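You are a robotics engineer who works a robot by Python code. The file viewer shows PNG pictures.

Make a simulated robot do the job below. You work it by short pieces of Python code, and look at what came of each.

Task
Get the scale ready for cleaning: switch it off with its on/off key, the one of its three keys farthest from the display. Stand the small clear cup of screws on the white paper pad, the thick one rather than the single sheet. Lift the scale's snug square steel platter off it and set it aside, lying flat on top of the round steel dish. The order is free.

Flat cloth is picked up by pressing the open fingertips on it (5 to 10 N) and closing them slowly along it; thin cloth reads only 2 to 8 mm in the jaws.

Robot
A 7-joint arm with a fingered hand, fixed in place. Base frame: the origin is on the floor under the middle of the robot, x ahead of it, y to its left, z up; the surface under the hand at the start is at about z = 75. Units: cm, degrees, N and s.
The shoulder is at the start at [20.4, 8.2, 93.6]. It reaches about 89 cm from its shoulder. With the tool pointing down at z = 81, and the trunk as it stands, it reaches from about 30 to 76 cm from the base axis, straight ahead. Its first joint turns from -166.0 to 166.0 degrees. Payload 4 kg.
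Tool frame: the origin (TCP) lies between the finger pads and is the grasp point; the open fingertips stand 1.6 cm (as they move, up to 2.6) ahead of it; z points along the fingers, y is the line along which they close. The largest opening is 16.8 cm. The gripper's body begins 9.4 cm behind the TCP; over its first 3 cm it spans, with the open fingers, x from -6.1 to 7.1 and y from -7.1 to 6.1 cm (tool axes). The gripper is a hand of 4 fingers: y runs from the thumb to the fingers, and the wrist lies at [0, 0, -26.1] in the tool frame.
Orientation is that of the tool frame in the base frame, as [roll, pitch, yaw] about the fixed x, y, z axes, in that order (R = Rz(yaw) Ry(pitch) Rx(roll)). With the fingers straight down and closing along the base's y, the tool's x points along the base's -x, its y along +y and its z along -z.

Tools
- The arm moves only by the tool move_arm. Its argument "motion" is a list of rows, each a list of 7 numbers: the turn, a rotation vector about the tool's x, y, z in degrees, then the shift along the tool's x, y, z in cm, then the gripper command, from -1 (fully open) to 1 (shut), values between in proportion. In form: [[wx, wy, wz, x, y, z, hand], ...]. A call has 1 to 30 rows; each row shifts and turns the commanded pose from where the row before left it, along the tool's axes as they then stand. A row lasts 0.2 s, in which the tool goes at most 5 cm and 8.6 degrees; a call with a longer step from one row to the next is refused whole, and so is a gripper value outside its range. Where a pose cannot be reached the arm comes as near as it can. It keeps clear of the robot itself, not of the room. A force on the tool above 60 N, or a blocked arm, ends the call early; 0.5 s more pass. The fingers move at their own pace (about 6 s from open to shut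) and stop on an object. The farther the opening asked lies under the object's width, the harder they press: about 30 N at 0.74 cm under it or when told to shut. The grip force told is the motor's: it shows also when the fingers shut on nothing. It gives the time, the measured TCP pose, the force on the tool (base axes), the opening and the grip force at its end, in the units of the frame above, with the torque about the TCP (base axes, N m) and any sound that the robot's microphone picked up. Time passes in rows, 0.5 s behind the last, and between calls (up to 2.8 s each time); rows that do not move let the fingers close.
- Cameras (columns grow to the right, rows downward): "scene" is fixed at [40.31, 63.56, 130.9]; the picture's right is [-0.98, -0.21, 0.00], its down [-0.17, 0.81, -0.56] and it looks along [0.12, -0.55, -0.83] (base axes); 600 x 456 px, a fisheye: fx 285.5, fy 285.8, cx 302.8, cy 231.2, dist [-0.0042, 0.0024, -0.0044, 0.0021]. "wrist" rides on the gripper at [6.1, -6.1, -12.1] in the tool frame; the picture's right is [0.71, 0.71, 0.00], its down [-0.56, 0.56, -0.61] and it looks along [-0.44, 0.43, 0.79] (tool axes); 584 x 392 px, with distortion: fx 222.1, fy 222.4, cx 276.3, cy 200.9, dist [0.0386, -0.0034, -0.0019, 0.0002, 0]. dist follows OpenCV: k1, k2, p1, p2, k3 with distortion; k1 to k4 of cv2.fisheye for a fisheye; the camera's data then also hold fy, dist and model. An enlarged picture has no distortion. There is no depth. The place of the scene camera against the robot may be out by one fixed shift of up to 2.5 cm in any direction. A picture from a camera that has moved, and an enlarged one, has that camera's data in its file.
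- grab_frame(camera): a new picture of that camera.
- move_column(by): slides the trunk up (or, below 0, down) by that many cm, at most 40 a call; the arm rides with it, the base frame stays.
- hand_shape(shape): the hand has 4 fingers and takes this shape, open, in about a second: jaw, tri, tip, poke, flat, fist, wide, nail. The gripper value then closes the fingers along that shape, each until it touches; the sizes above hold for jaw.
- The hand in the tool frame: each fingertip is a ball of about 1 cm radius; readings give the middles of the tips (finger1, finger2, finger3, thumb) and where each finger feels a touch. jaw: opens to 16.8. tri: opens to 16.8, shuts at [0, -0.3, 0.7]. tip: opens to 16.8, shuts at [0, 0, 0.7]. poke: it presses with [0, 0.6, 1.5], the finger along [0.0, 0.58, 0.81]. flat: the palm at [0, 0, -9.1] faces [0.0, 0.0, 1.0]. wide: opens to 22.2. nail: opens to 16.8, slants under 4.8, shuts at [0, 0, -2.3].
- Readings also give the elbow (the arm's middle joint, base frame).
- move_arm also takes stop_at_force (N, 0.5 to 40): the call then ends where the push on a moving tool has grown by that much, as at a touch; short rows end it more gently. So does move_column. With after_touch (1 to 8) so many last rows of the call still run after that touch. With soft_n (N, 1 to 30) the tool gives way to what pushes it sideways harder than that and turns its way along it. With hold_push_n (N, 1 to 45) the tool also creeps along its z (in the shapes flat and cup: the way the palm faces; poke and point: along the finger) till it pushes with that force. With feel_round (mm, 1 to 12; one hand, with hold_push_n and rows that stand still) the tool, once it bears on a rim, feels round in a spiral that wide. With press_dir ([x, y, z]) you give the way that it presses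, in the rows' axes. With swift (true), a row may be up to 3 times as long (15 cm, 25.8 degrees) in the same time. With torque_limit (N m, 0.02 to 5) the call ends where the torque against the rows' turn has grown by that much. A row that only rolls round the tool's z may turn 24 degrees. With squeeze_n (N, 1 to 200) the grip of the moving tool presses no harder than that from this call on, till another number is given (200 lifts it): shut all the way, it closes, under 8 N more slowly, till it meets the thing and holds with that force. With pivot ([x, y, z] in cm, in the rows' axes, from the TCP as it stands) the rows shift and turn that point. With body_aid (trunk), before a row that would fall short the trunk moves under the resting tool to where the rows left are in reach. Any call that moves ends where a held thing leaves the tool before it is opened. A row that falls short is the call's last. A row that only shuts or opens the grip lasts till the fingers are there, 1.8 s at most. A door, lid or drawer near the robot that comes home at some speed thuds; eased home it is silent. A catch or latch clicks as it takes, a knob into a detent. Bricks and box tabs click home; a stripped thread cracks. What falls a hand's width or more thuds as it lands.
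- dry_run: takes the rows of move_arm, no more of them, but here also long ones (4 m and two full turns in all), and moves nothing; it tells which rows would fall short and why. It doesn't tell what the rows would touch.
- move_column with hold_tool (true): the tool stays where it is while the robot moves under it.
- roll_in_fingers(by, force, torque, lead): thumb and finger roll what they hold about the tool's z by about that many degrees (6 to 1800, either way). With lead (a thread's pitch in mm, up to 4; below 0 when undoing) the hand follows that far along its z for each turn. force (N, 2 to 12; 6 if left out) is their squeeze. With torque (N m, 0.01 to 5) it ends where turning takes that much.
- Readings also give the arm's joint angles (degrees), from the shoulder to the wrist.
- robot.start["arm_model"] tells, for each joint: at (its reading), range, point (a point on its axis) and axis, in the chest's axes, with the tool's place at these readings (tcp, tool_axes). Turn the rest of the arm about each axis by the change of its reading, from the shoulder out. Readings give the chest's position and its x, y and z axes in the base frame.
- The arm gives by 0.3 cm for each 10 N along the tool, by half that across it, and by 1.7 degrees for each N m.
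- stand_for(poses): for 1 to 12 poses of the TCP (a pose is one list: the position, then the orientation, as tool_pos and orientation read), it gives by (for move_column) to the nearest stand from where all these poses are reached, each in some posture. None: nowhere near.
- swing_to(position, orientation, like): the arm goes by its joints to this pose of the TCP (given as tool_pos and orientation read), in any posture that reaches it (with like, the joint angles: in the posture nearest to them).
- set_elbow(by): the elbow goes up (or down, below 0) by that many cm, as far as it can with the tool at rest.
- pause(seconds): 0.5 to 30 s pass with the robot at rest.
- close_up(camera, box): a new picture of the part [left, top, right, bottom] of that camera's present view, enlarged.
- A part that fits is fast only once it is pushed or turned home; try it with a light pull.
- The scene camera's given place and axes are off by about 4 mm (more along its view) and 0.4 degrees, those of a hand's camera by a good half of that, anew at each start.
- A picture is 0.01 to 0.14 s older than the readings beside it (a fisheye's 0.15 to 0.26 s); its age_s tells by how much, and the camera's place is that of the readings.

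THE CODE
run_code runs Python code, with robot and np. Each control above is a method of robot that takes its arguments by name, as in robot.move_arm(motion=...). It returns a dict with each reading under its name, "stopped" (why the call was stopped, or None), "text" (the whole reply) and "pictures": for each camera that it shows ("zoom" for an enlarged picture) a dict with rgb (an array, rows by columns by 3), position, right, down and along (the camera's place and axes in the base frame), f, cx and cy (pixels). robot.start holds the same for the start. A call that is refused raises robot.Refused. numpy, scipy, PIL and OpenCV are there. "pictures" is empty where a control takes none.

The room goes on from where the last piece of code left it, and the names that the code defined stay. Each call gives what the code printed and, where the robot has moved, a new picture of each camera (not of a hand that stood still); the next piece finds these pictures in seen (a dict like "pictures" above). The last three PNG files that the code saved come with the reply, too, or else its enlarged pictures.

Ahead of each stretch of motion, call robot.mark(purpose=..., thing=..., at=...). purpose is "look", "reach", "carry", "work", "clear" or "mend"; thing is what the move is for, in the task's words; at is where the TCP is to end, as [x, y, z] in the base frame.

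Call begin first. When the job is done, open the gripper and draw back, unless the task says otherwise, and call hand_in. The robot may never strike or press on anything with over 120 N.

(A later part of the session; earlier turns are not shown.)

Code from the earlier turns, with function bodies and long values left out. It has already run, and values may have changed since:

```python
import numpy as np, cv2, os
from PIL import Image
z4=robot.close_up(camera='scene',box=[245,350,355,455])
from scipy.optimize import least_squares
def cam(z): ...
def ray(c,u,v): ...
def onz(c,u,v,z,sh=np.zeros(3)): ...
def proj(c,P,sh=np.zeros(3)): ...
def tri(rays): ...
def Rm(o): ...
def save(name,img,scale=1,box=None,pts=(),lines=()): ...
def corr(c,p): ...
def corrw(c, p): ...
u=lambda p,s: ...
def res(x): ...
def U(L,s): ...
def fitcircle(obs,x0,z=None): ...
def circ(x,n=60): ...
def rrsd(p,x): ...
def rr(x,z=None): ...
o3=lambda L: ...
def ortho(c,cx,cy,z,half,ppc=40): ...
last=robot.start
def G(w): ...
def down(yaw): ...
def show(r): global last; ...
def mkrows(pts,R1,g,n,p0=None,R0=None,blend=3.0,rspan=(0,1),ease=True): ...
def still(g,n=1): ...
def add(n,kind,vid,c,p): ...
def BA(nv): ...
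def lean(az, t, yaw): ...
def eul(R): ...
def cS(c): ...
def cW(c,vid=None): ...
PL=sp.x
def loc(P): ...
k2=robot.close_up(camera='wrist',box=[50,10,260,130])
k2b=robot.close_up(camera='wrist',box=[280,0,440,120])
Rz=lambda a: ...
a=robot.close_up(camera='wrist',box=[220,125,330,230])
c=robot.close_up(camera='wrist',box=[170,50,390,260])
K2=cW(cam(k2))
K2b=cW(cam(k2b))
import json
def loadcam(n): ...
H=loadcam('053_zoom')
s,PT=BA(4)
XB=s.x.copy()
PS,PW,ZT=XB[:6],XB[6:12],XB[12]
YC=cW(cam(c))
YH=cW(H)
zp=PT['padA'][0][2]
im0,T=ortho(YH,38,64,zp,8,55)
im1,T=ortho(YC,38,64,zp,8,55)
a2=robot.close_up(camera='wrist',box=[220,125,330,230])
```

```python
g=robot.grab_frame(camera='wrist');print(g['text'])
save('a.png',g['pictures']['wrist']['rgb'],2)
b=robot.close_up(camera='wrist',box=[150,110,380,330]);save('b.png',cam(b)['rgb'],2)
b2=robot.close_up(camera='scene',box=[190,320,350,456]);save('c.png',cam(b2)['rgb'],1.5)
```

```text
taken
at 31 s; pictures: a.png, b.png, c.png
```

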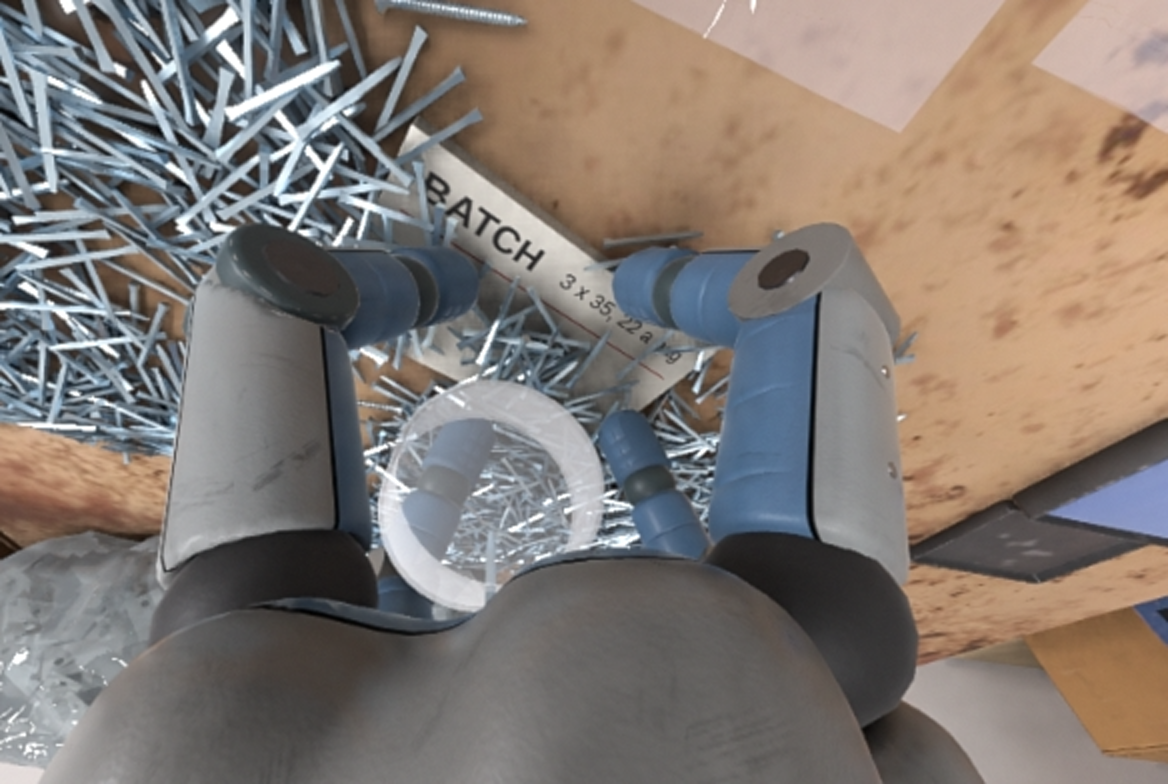

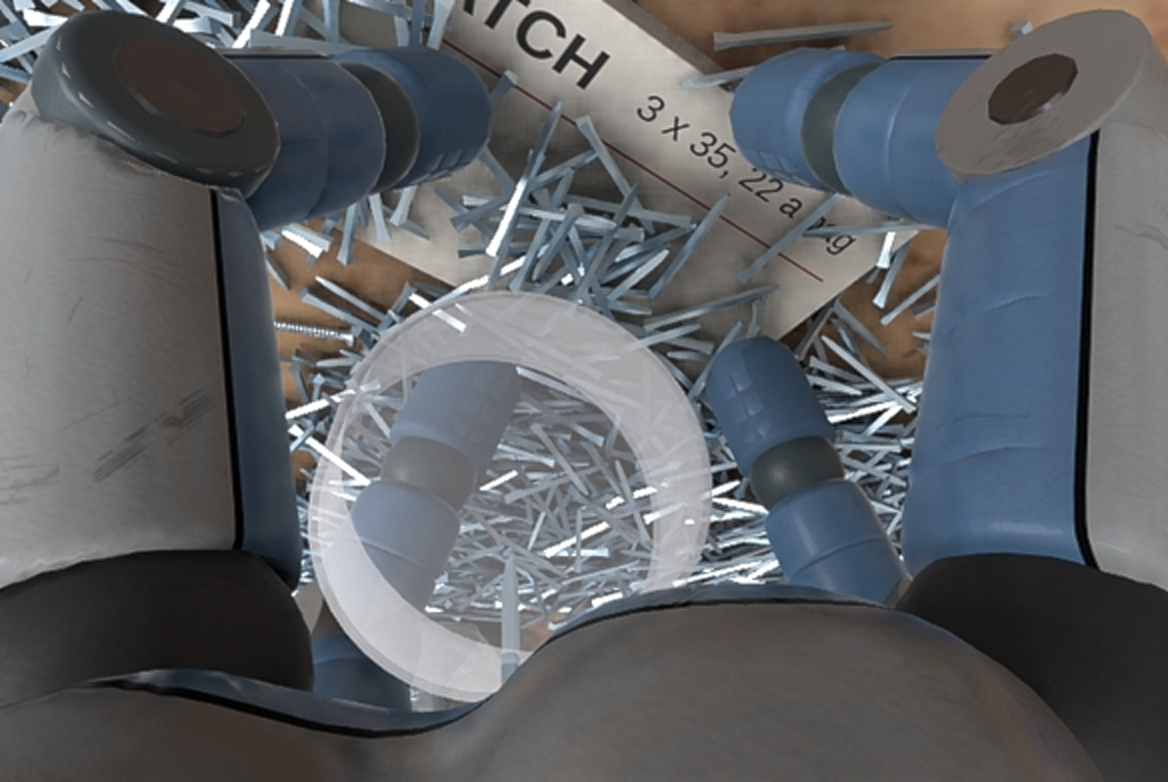

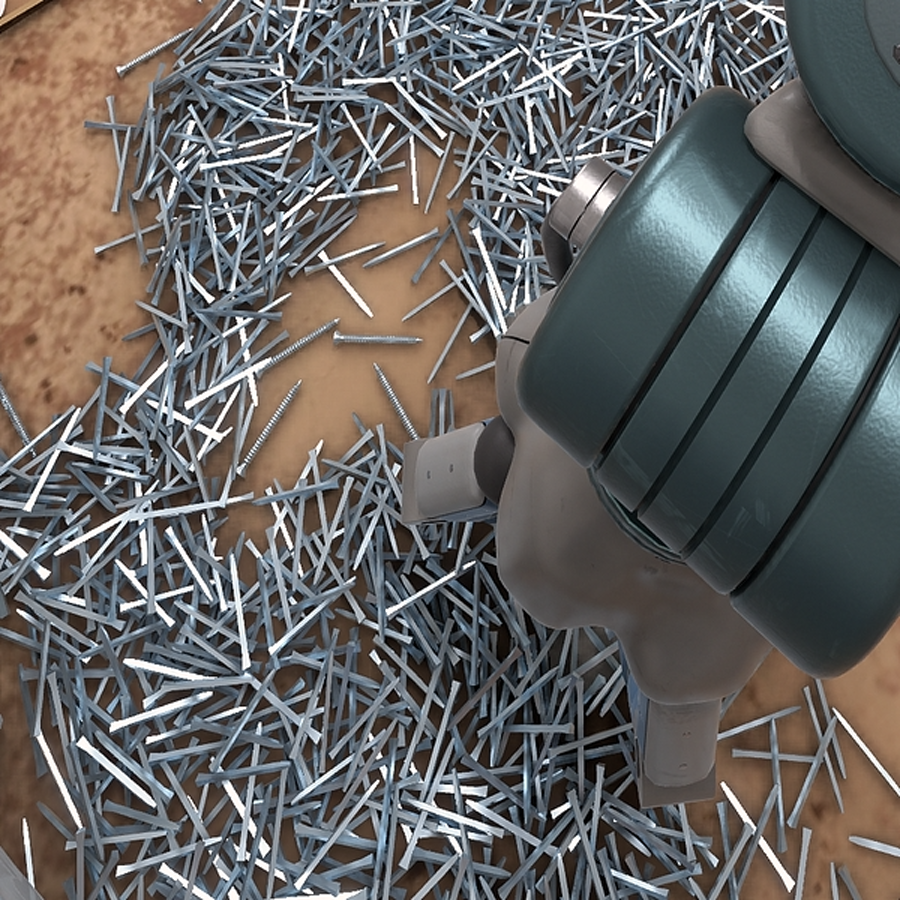

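```python
show(robot.pause(seconds=1))
b3=robot.close_up(camera='wrist',box=[150,110,380,330]);save('b.png',cam(b3)['rgb'],2)
b4=robot.close_up(camera='wrist',box=[175,175,325,320]);save('c.png',cam(b4)['rgb'],2.5)
```

```text
clock: 35.1
tool_pos: [38.9, 65.61, 78.5]
orientation: [174.5, 5.9, -164.0]
ft_force: [-0.5, 0.0, -0.1]
mean force: [0.05, 0.08, 0.4]
wrist_torque: [0.01, 0.01, 0.0]
gripper_width: 6.57
finger_force: 0.0
shape: jaw
fingertips: [[4.16, 0.07, 0.53], [-0.03, 4.17, 0.75], [-4.26, -0.03, 0.7], [0.02, -4.26, 0.69]]
joint angles: [-50.4, -17.5, 65.8, 40.7, 3.1, 65.6, -41.2]
elbow: [26.1, 36.51, 108.75]
trunk travel left (down, up): [-49.9, 9.1]
chest position: [0.02, 0.02, 101.56]
chest axes: [[1.0, 0.0, 0.0], [0.0, 1.0, -0.0003], [0.0, 0.0003, 1.0]]
at 36 s; pictures: scene, wrist, b.png, c.png
```

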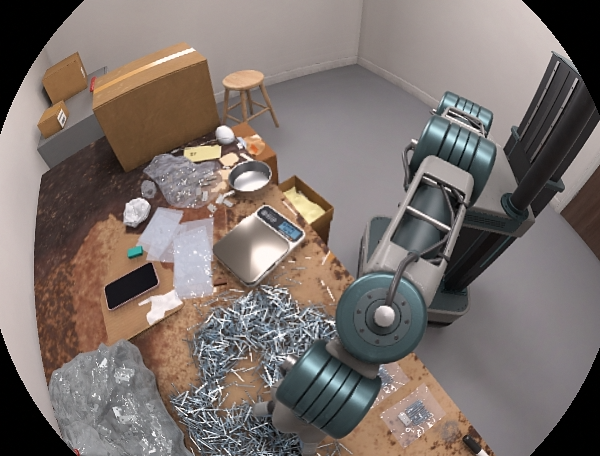

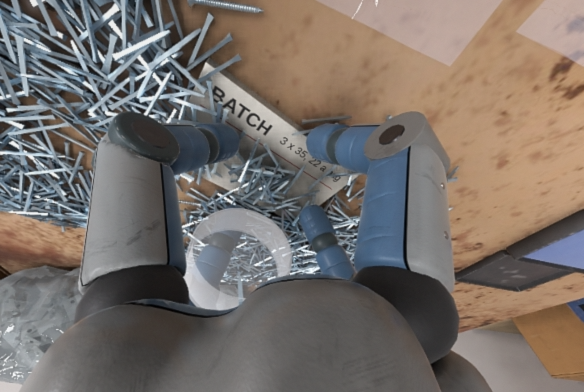

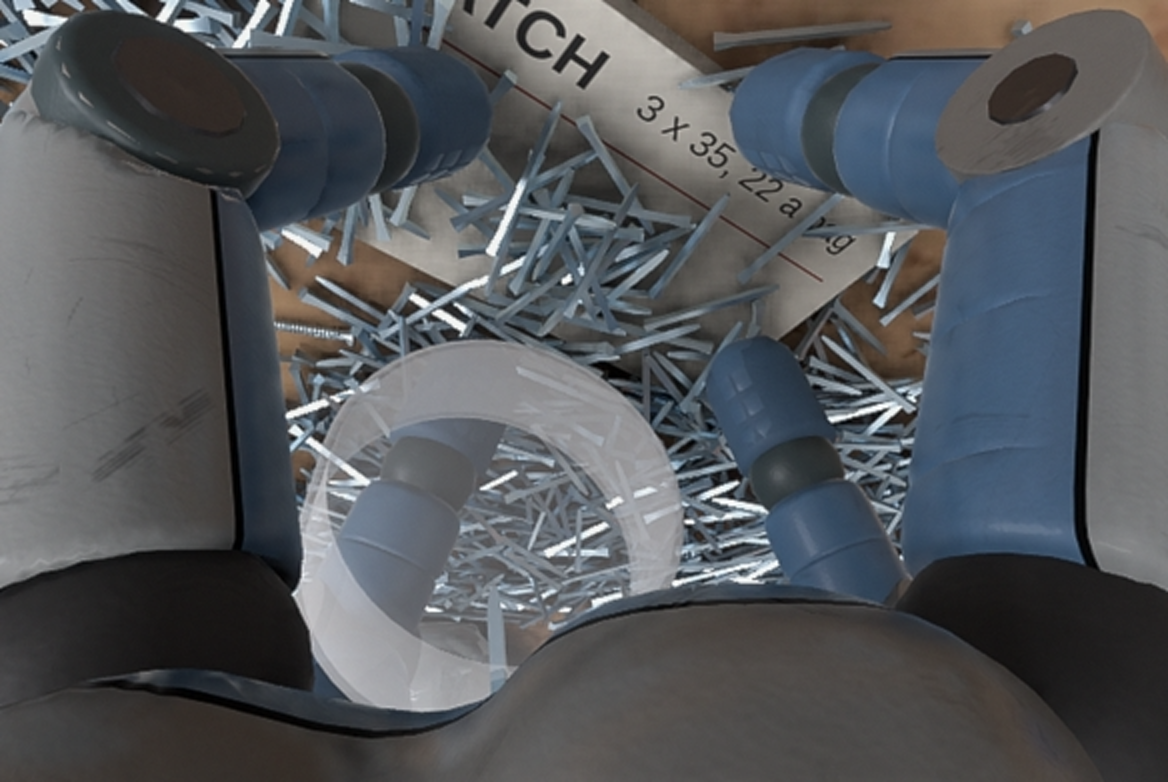

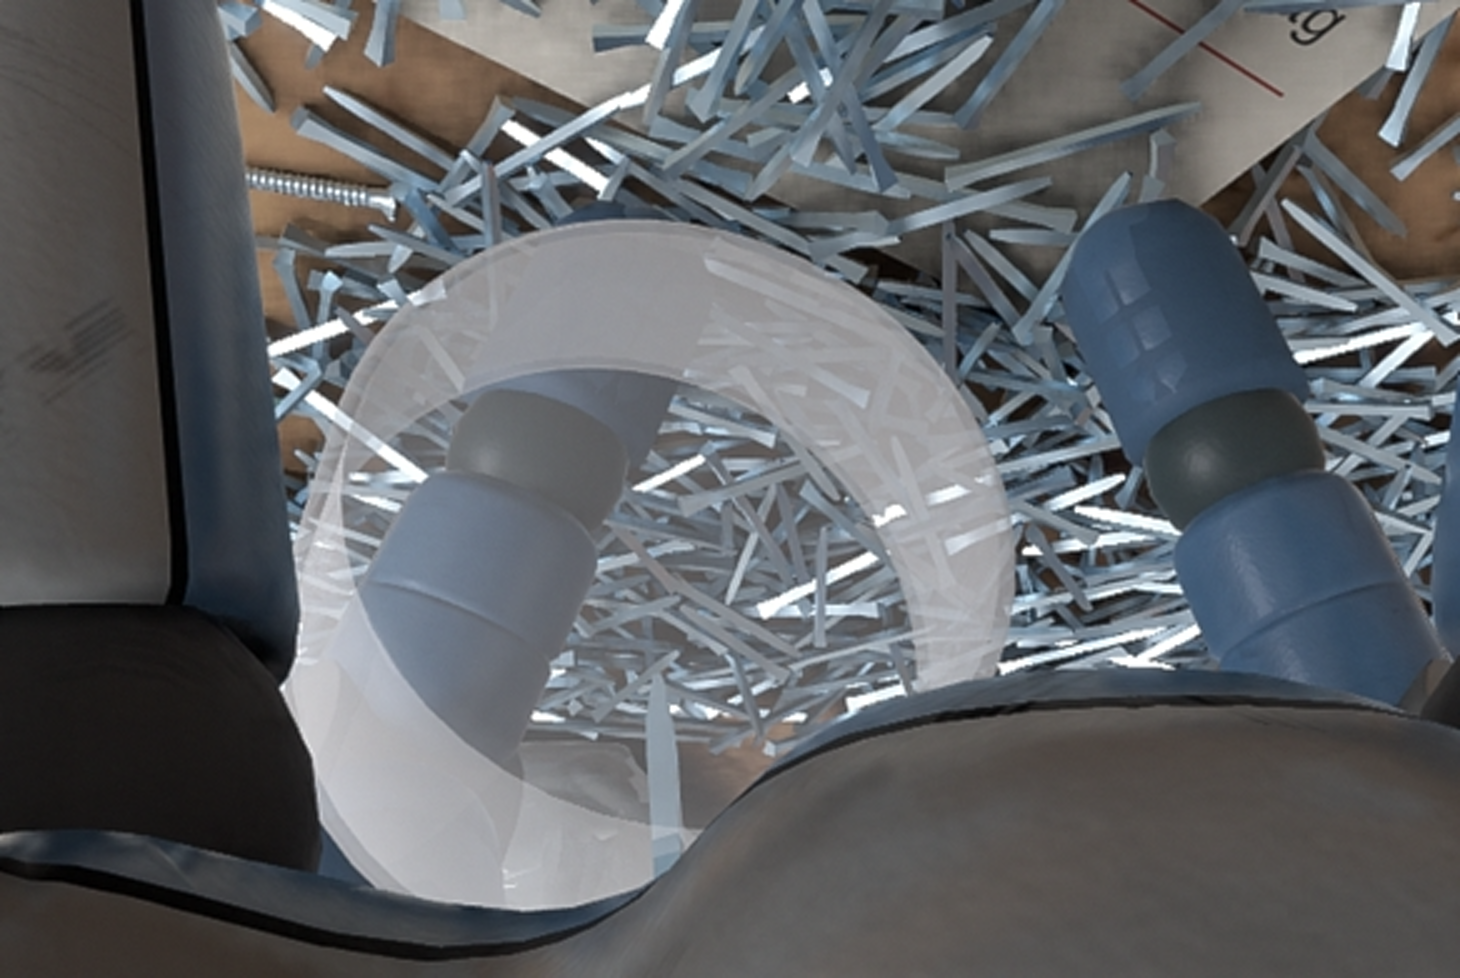

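```python
def cupcircles(x,n=120):
    ax=np.array([x[3],x[4],x[5]]);ax=ax/np.linalg.norm(ax)
    e1=np.cross(ax,[1,0.1,0]);e1/=np.linalg.norm(e1);e2=np.cross(ax,e1)
    t=np.linspace(0,2*np.pi,n);Cc=np.cos(t)[:,None]*e1+np.sin(t)[:,None]*e2
    return x[:3]+1.2*ax+2.66*Cc, x[:3]-1.2*ax+2.45*Cc
def pdist(p,L):
    a_,b_=L[:-1],L[1:];d=b_-a_;t=np.clip(((p-a_)*d).sum(1)/(d*d).sum(1),0,1);return np.linalg.norm(a_+t[:,None]*d-p,axis=1).min()
def fitcup(Y,A,B,x0):
    def r(x):
        t_,b_=cupcircles(x);pt,pb=proj(Y,t_),proj(Y,b_)
        return [pdist(np.array(p),pt) for p in A]+[pdist(np.array(p),pb) for p in B]+[np.linalg.norm(x[3:])-1]
    return least_squares(r,x0)
Y=cW(cam(b4));Rt=Rm(last['orientation']);pt_=np.array(last['tool_pos'])
c1=U([(620,222),(450,268),(370,350),(340,480),(375,630),(480,750),(650,825),(800,255),(950,380),(1013,560),(1000,665)],2.5)
c2=U([(590,362),(460,392),(345,470),(295,650),(320,815),(400,890),(760,415),(880,540),(920,680)],2.5)
o,d=ray(Y,*u((640,580),2.5))
for nm,A,B,sg in(('rim=c2',c2,c1,-1),('rim=c1',c1,c2,-1),('rim=c1 away',c1,c2,1),('rim=c2 away',c2,c1,1)):
    f=fitcup(Y,A,B,np.r_[o+12*d,sg*d]);print(nm,round(f.cost,1),f.x,'tool',Rt.T@(f.x[:3]-pt_),Rt.T@f.x[3:])
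b5=robot.close_up(camera='wrist',box=[175,175,325,320]);save('c.png',cam(b5)['rgb'],2.5)
```

```text
rim=c2 3303.9 [40.94 64.93 83.74 -0.15 -0.43  0.89] tool [-2.3  -0.73 -5.12] [ 0.17 -0.28 -0.95]
rim=c1 652.1 [41.   65.08 83.14 -0.8  -0.6  -0.03] tool [-2.34 -0.66 -4.5 ] [ 0.93 -0.35 -0.1 ]
rim=c1 away 841.0 [41.03 64.99 83.61  0.2   0.48 -0.86] tool [-2.39 -0.7  -4.99] [-0.23  0.32  0.92]
rim=c2 away 57.8 [40.92 65.01 83.22  0.76  0.65  0.  ] tool [-2.26 -0.69 -4.6 ] [-0.9   0.41  0.13]
at 39 s; pictures: c.png
```

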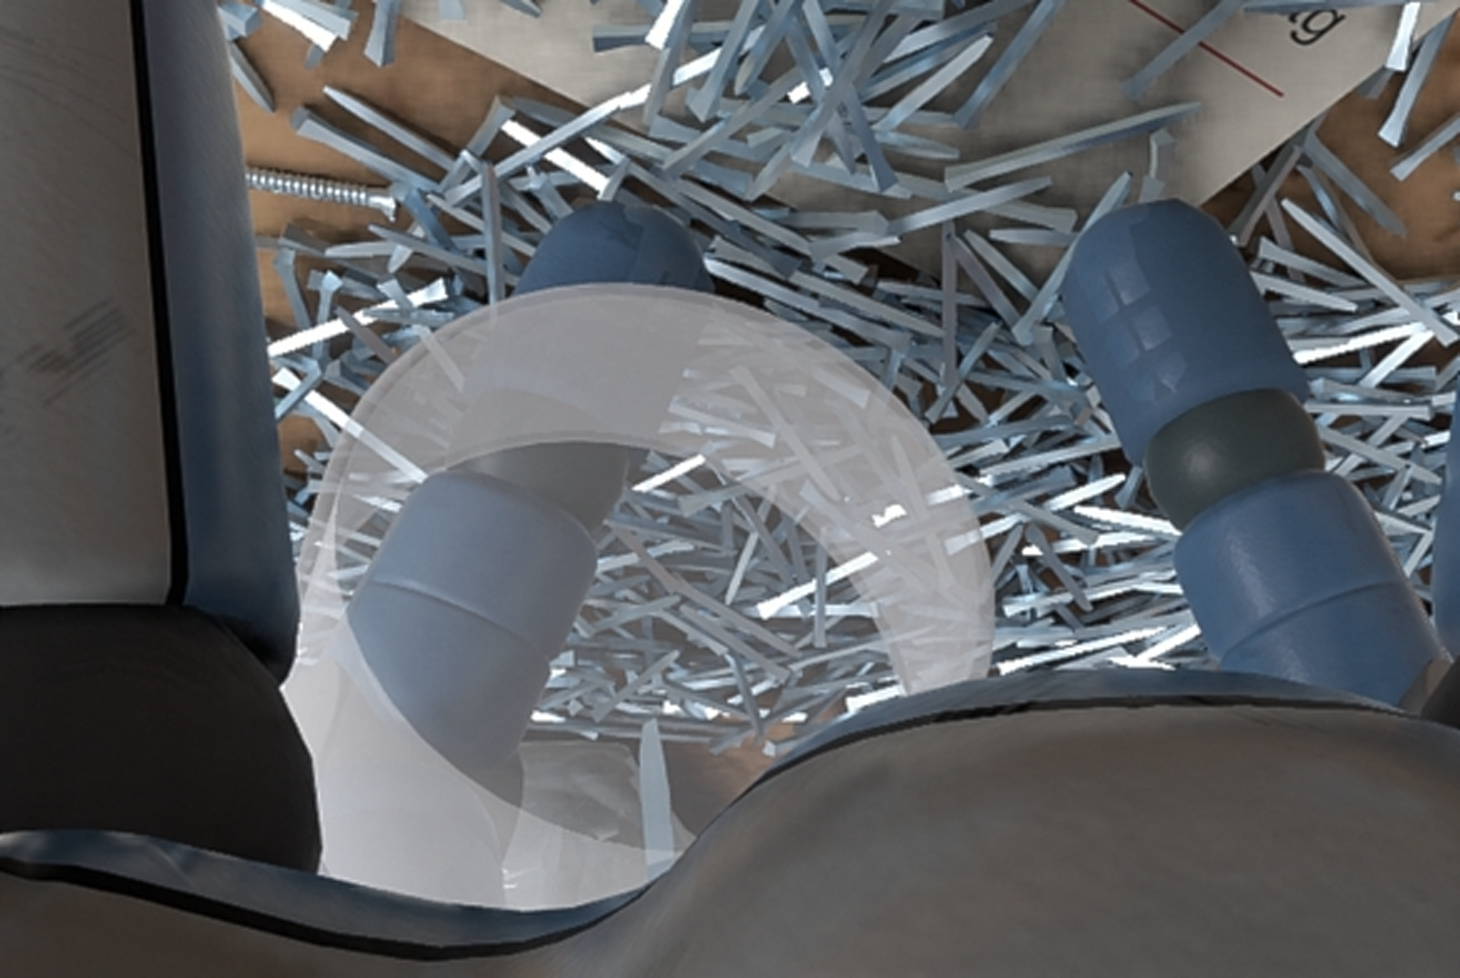

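```python
ims=[]
for i in range(3):
    r=robot.pause(seconds=2);last=r;print(r['clock'],r['mean force'],r.get('touch'),r['wrist_torque'], [k for k in r if 'sound' in k])
    b5=robot.close_up(camera='wrist',box=[175,175,325,320]);ims.append(cam(b5)['rgb'])
print(r['text'])
save('c.png',np.vstack(ims),1.2)
```

```text
44.2 [-0.01, 0.13, 0.51] None [0.02, 0.02, 0.01] []
46.6 [-0.13, 0.12, 0.53] None [0.0, 0.02, 0.02] []
49.0 [0.03, 0.27, 0.35] None [-0.03, 0.0, 0.0] []
clock: 49.0
tool_pos: [38.91, 65.61, 78.51]
orientation: [174.5, 5.9, -164.0]
ft_force: [0.1, 0.3, -0.3]
mean force: [0.03, 0.27, 0.35]
wrist_torque: [-0.03, 0.0, 0.0]
gripper_width: 6.57
finger_force: 0.1
shape: jaw
fingertips: [[4.16, 0.07, 0.53], [-0.03, 4.17, 0.75], [-4.26, -0.03, 0.7], [0.02, -4.26, 0.69]]
joint angles: [-50.4, -17.5, 65.8, 40.8, 3.1, 65.6, -41.2]
elbow: [26.1, 36.51, 108.75]
trunk travel left (down, up): [-49.9, 9.1]
chest position: [0.02, 0.02, 101.56]
chest axes: [[1.0, 0.0, 0.0], [0.0, 1.0, -0.0003], [0.0, 0.0003, 1.0]]
at 49 s; pictures: scene, wrist, c.png
```

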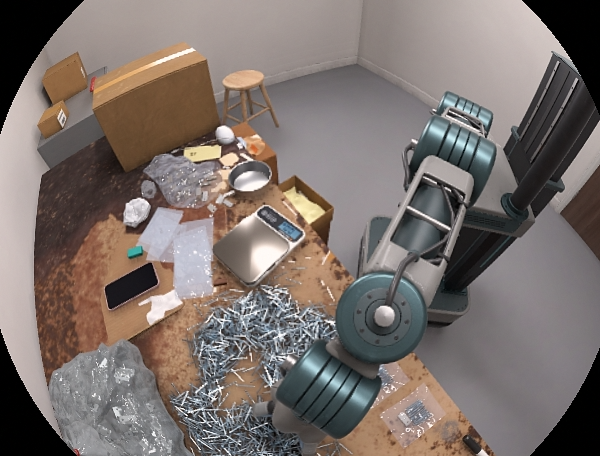

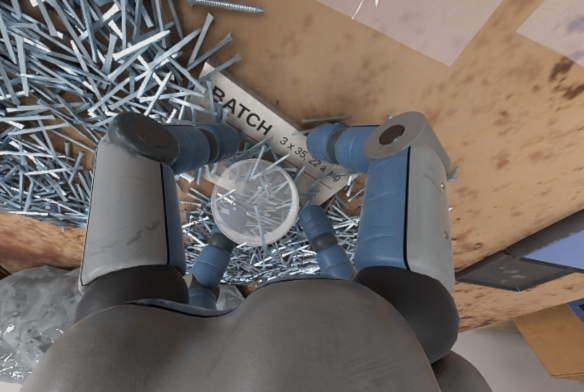

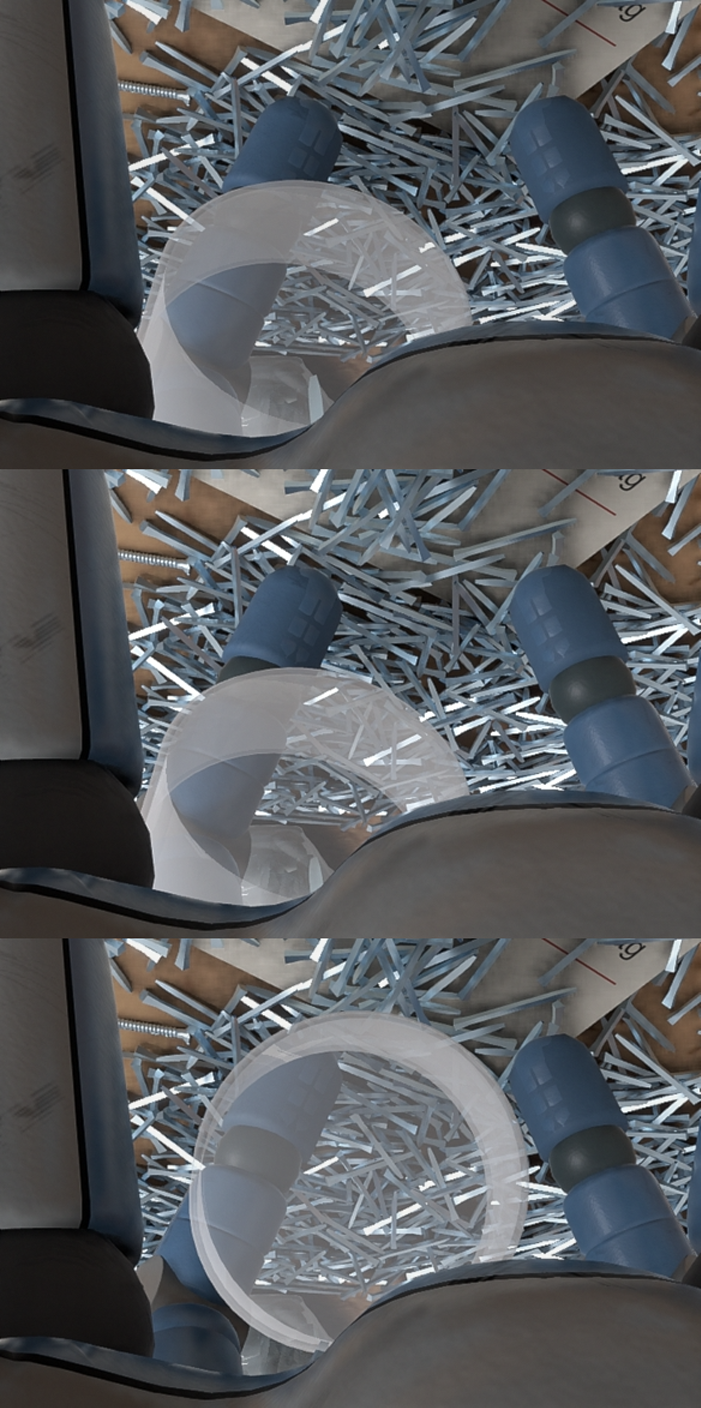

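```python
g=robot.grab_frame(camera='wrist')
save('a.png',g['pictures']['wrist']['rgb'],2)
b6=robot.close_up(camera='wrist',box=[180,110,350,280]);save('b.png',cam(b6)['rgb'],2.5)
```

```text
at 53 s; pictures: a.png, b.png
```

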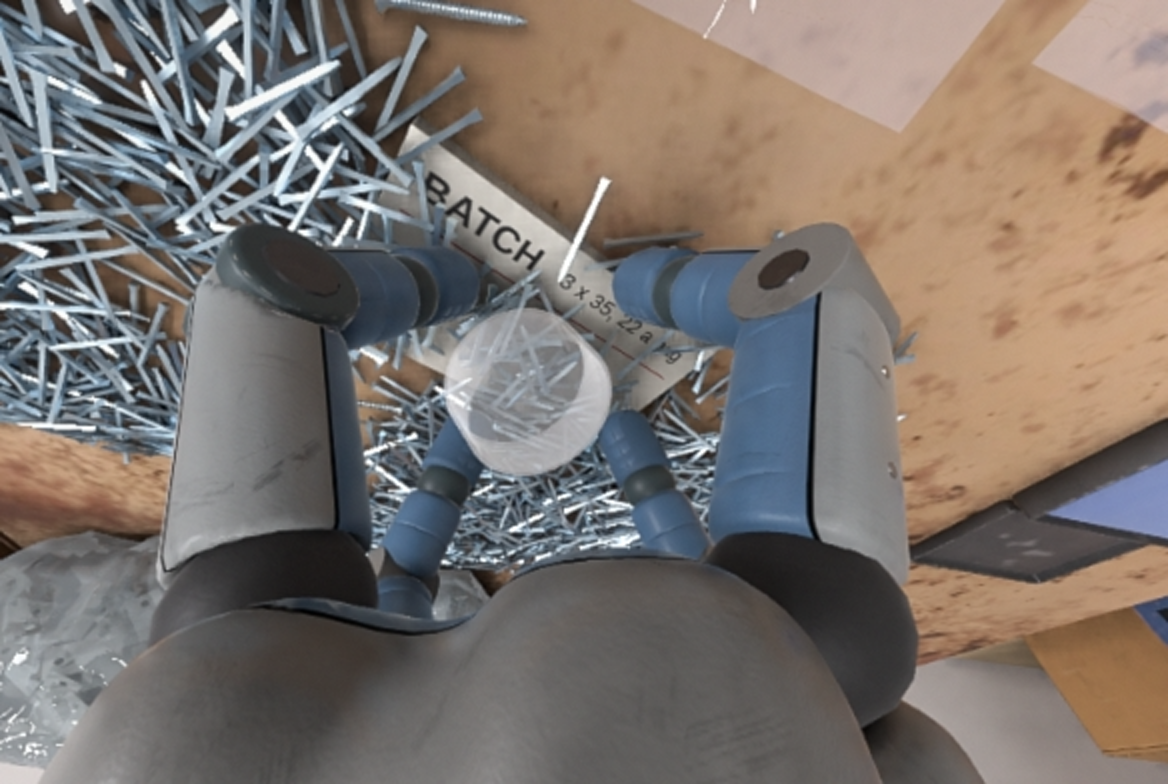

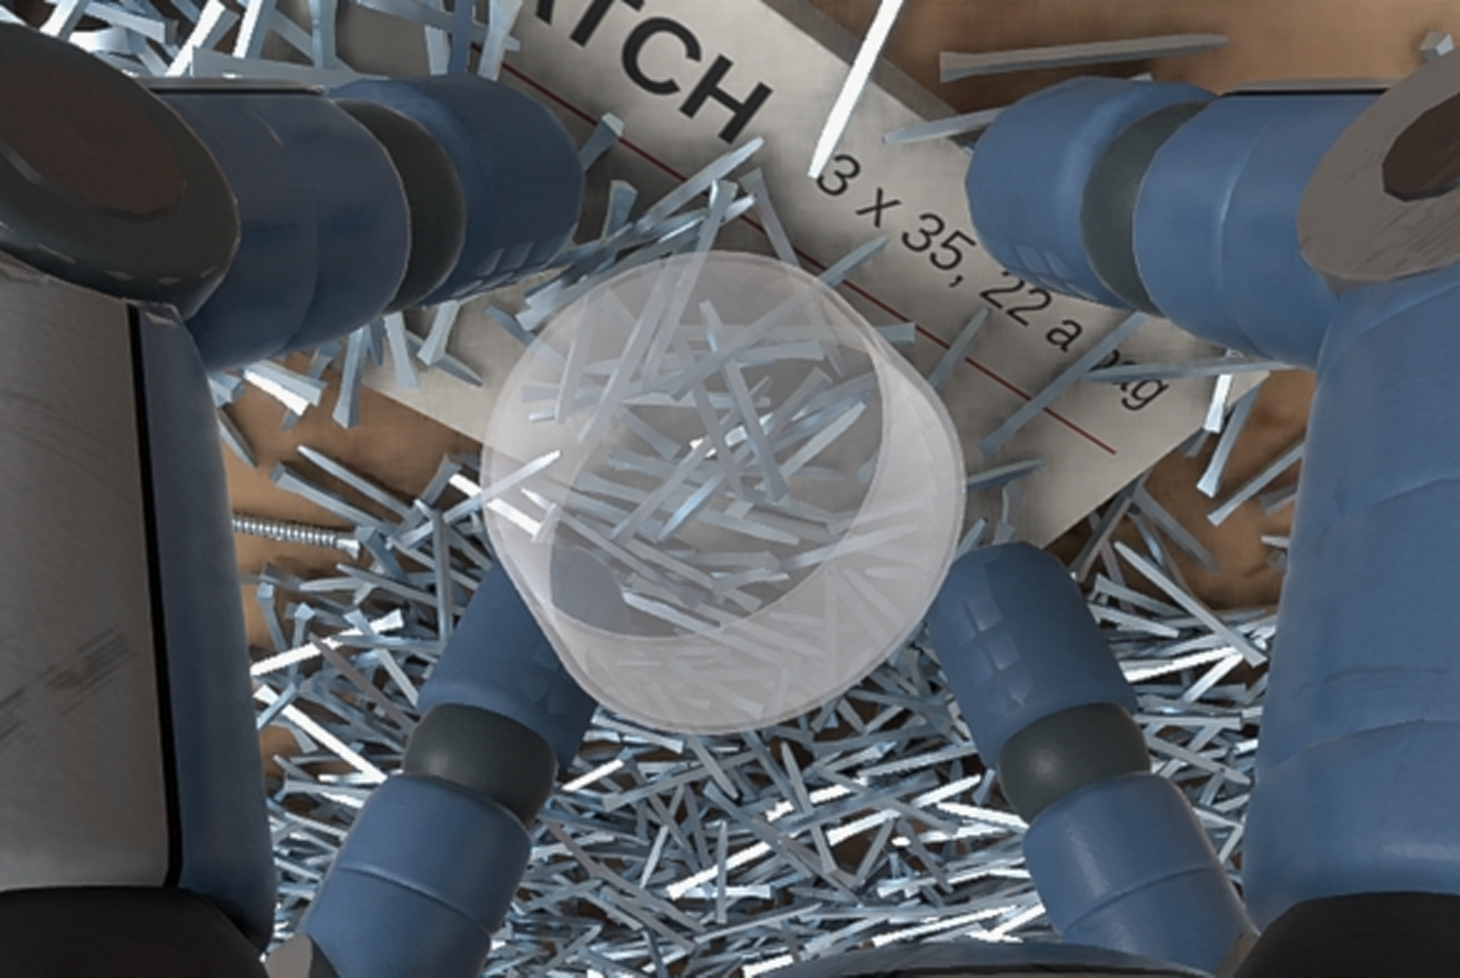

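```python
Y=cW(cam(b6))
c1=U([(720,250),(600,285),(512,378),(482,480),(530,592),(640,637),(760,607),(860,505),(887,400),(850,305)],2.5)
c2=U([(966,480),(928,592),(830,697),(720,735),(600,700),(550,580),(583,450),(900,362)],2.5)
def fitall(Y,c1,c2,dist=14):
    o,d=ray(Y,*np.mean(c1+c2,0));out=[]
    for nm,A,B in(('rim=c1',c1,c2),('rim=c2',c2,c1)):
        lat=ray(Y,*np.mean(A,0))[1]-ray(Y,*np.mean(B,0))[1];lat/=np.linalg.norm(lat)
        for sg in(-1,1):
            ax=sg*d*.8+lat*.6
            f=fitcup(Y,A,B,np.r_[o+dist*d,ax]);print(nm,sg,round(f.cost,1),f.x);out.append(f)
    return out
fs=fitall(Y,c1,c2)
best=min(fs,key=lambda f:f.cost)
b7=robot.close_up(camera='wrist',box=[212,145,318,245]);Y7=cW(cam(b7))
save('a.png',Y7['rgb'],3)
save('b.png',Y7['rgb'],2,lines=[proj(Y7,q) for q in cupcircles(best.x)])
```

```text
rim=c1 -1 619.3 [40.11 65.46 78.4  -0.15 -0.97  0.2 ]
rim=c1 1 20.4 [40.03 65.71 78.5   0.47  0.03 -0.88]
rim=c2 -1 304.4 [40.   65.66 78.5  -0.5  -0.01  0.87]
rim=c2 1 83.2 [40.12 65.46 78.34  0.17  0.94 -0.28]
at 56 s; pictures: a.png, b.png
```

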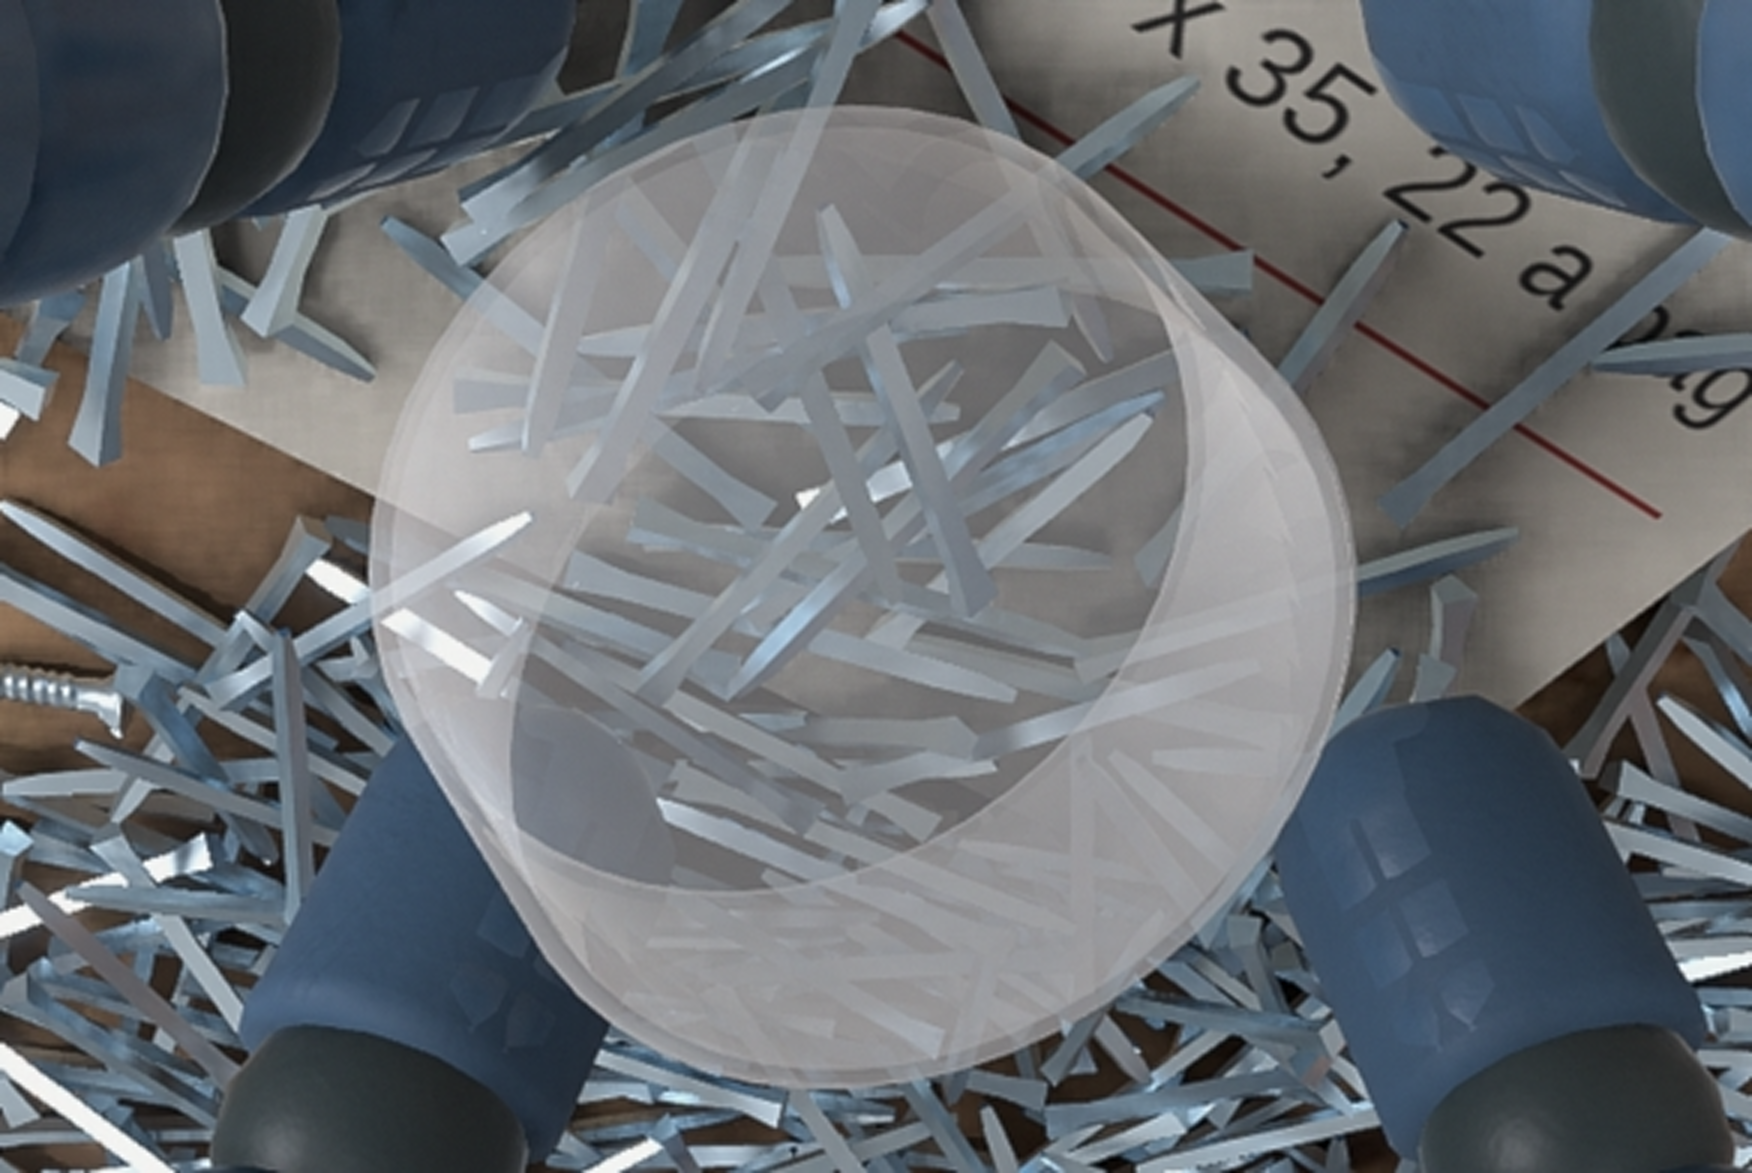

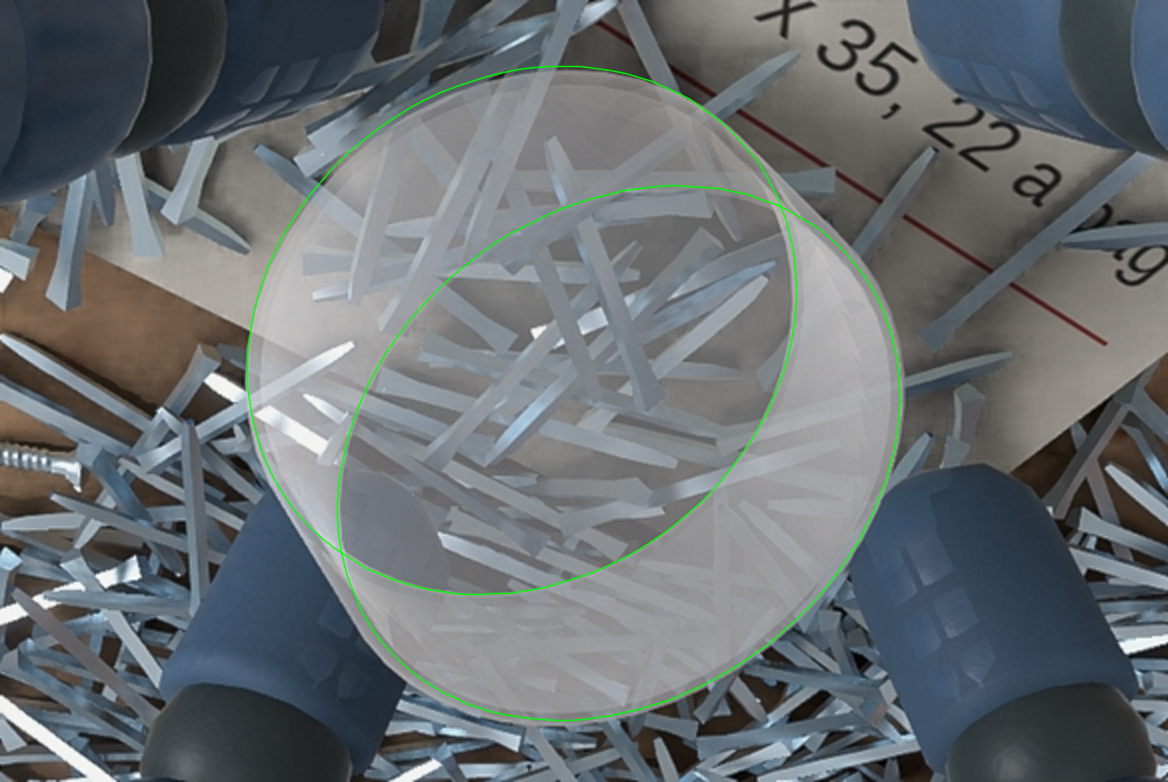

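```python
import time
t0=time.time()
p=np.array(last['tool_pos']);tg=p+[1.35,0.1,0.45]
rows=mkrows([tg],None,lambda t:G(6.6+1.3*t),8)
print(robot.dry_run(motion=rows)['text'])
robot.mark(purpose='mend',thing='small clear cup of screws',at=[float(v) for v in tg])
show(robot.move_arm(motion=rows,stop_at_force=5));print(time.time()-t0)
b8=robot.close_up(camera='wrist',box=[190,100,360,260]);save('b.png',cam(b8)['rgb'],2.5)
```

```text
every row is in reach
fingertips at the last pose, as now bent (base frame): [[36.4, 64.6, 77.9], [39.3, 69.8, 78.6], [44.6, 67.0, 78.6], [41.7, 61.7, 77.8]]
clock: 61.2
tool_pos: [40.37, 65.85, 78.92]
orientation: [174.7, 5.8, -164.1]
ft_force: [0.5, -0.2, 0.1]
wrist_torque: [0.01, -0.01, -0.01]
gripper_width: 7.99
finger_force: 0.0
shape: jaw
fingertips: [[4.87, -0.02, 0.55], [0.04, 4.79, 0.7], [-4.87, -0.01, 0.64], [-0.07, -5.05, 0.72]]
joint angles: [-52.1, -14.1, 68.1, 35.5, 2.8, 68.6, -42.7]
elbow: [26.6, 36.38, 108.06]
joints allow a turn about the tool's z of: [220.0, -130.0]
trunk travel left (down, up): [-49.9, 9.1]
chest position: [0.02, 0.01, 101.56]
chest axes: [[1.0, -0.0001, 0.0], [0.0001, 1.0, -0.0002], [0.0, 0.0002, 1.0]]
18.21853804588318
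at 62 s; pictures: scene, wrist, b.png
```

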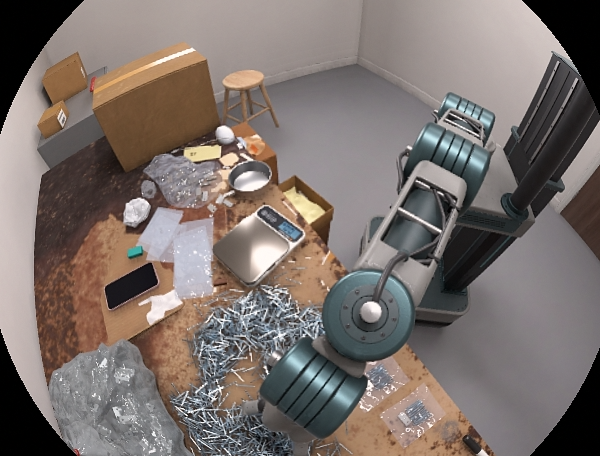

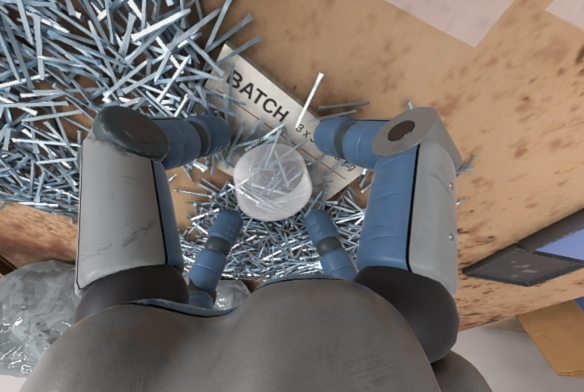

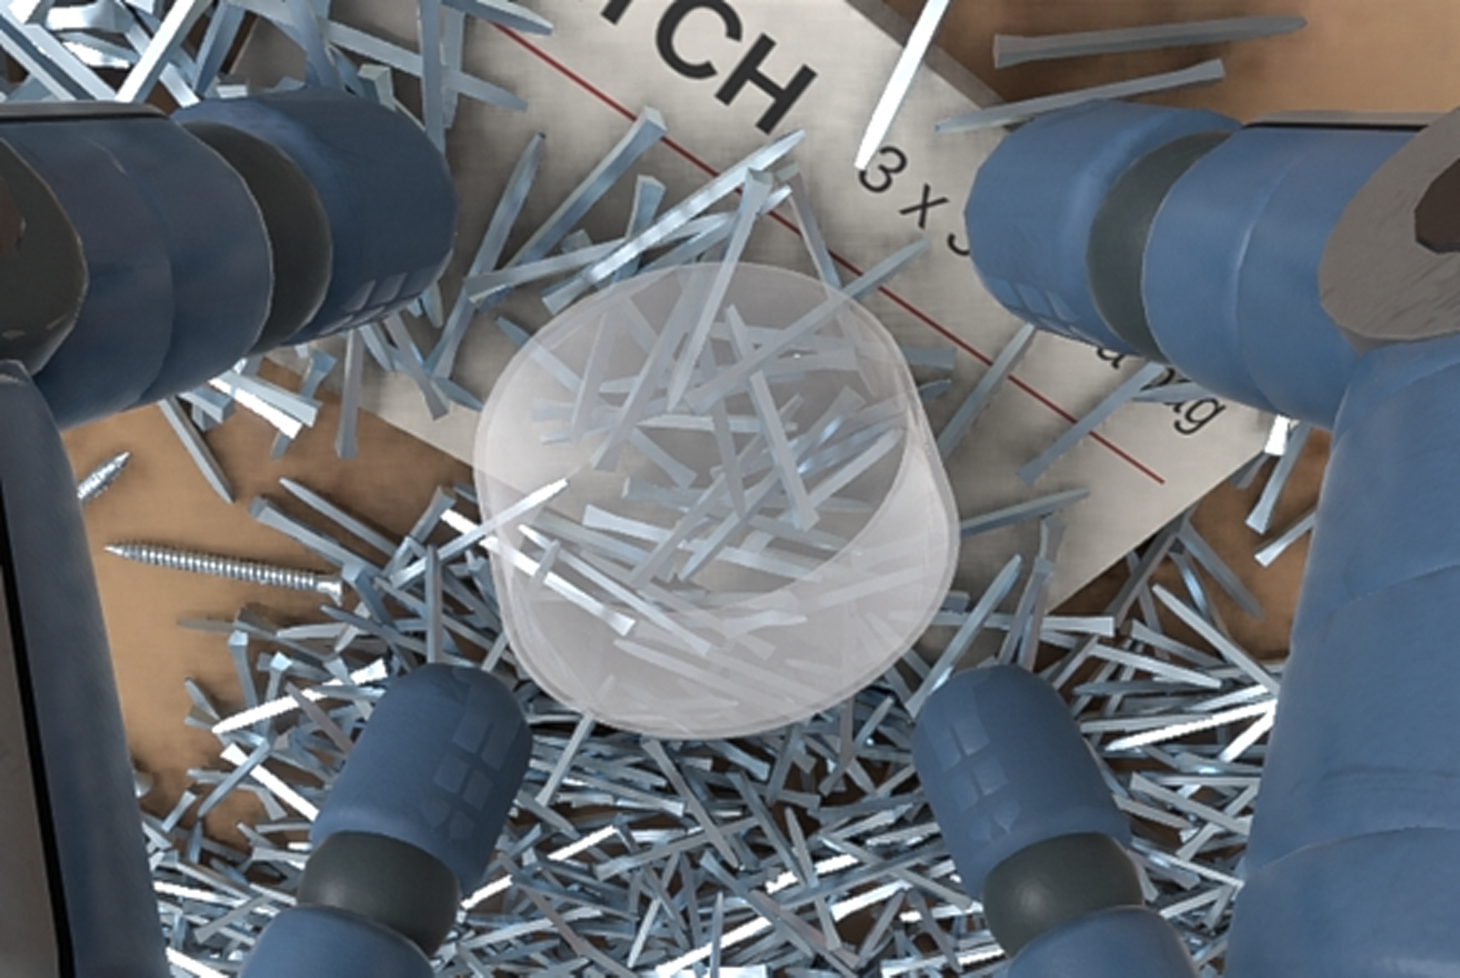

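```python
b9=robot.close_up(camera='wrist',box=[190,100,360,260]);Y=cW(cam(b9))
c1=U([(735,262),(600,296),(510,370),(473,460),(500,545),(660,617),(780,590),(875,510),(912,410),(870,312)],2.5)
c2=U([(960,530),(925,625),(830,705),(690,740),(570,710),(510,640)],2.5)
fs=fitall(Y,c1,c2);best=min(fs,key=lambda f:f.cost)
save('b.png',Y['rgb'],2.5,lines=[proj(Y,q) for q in cupcircles(fs[1].x)])
```

```text
rim=c1 -1 295.3 [40.58 65.69 77.94 -0.3  -0.95  0.05]
rim=c1 1 11.6 [40.61 65.92 78.06  0.19 -0.11 -0.98]
rim=c2 -1 159.8 [40.56 65.7  77.88 -0.25 -0.07  0.97]
rim=c2 1 54.9 [40.61 65.68 77.76  0.31  0.93 -0.18]
at 65 s; pictures: b.png
```

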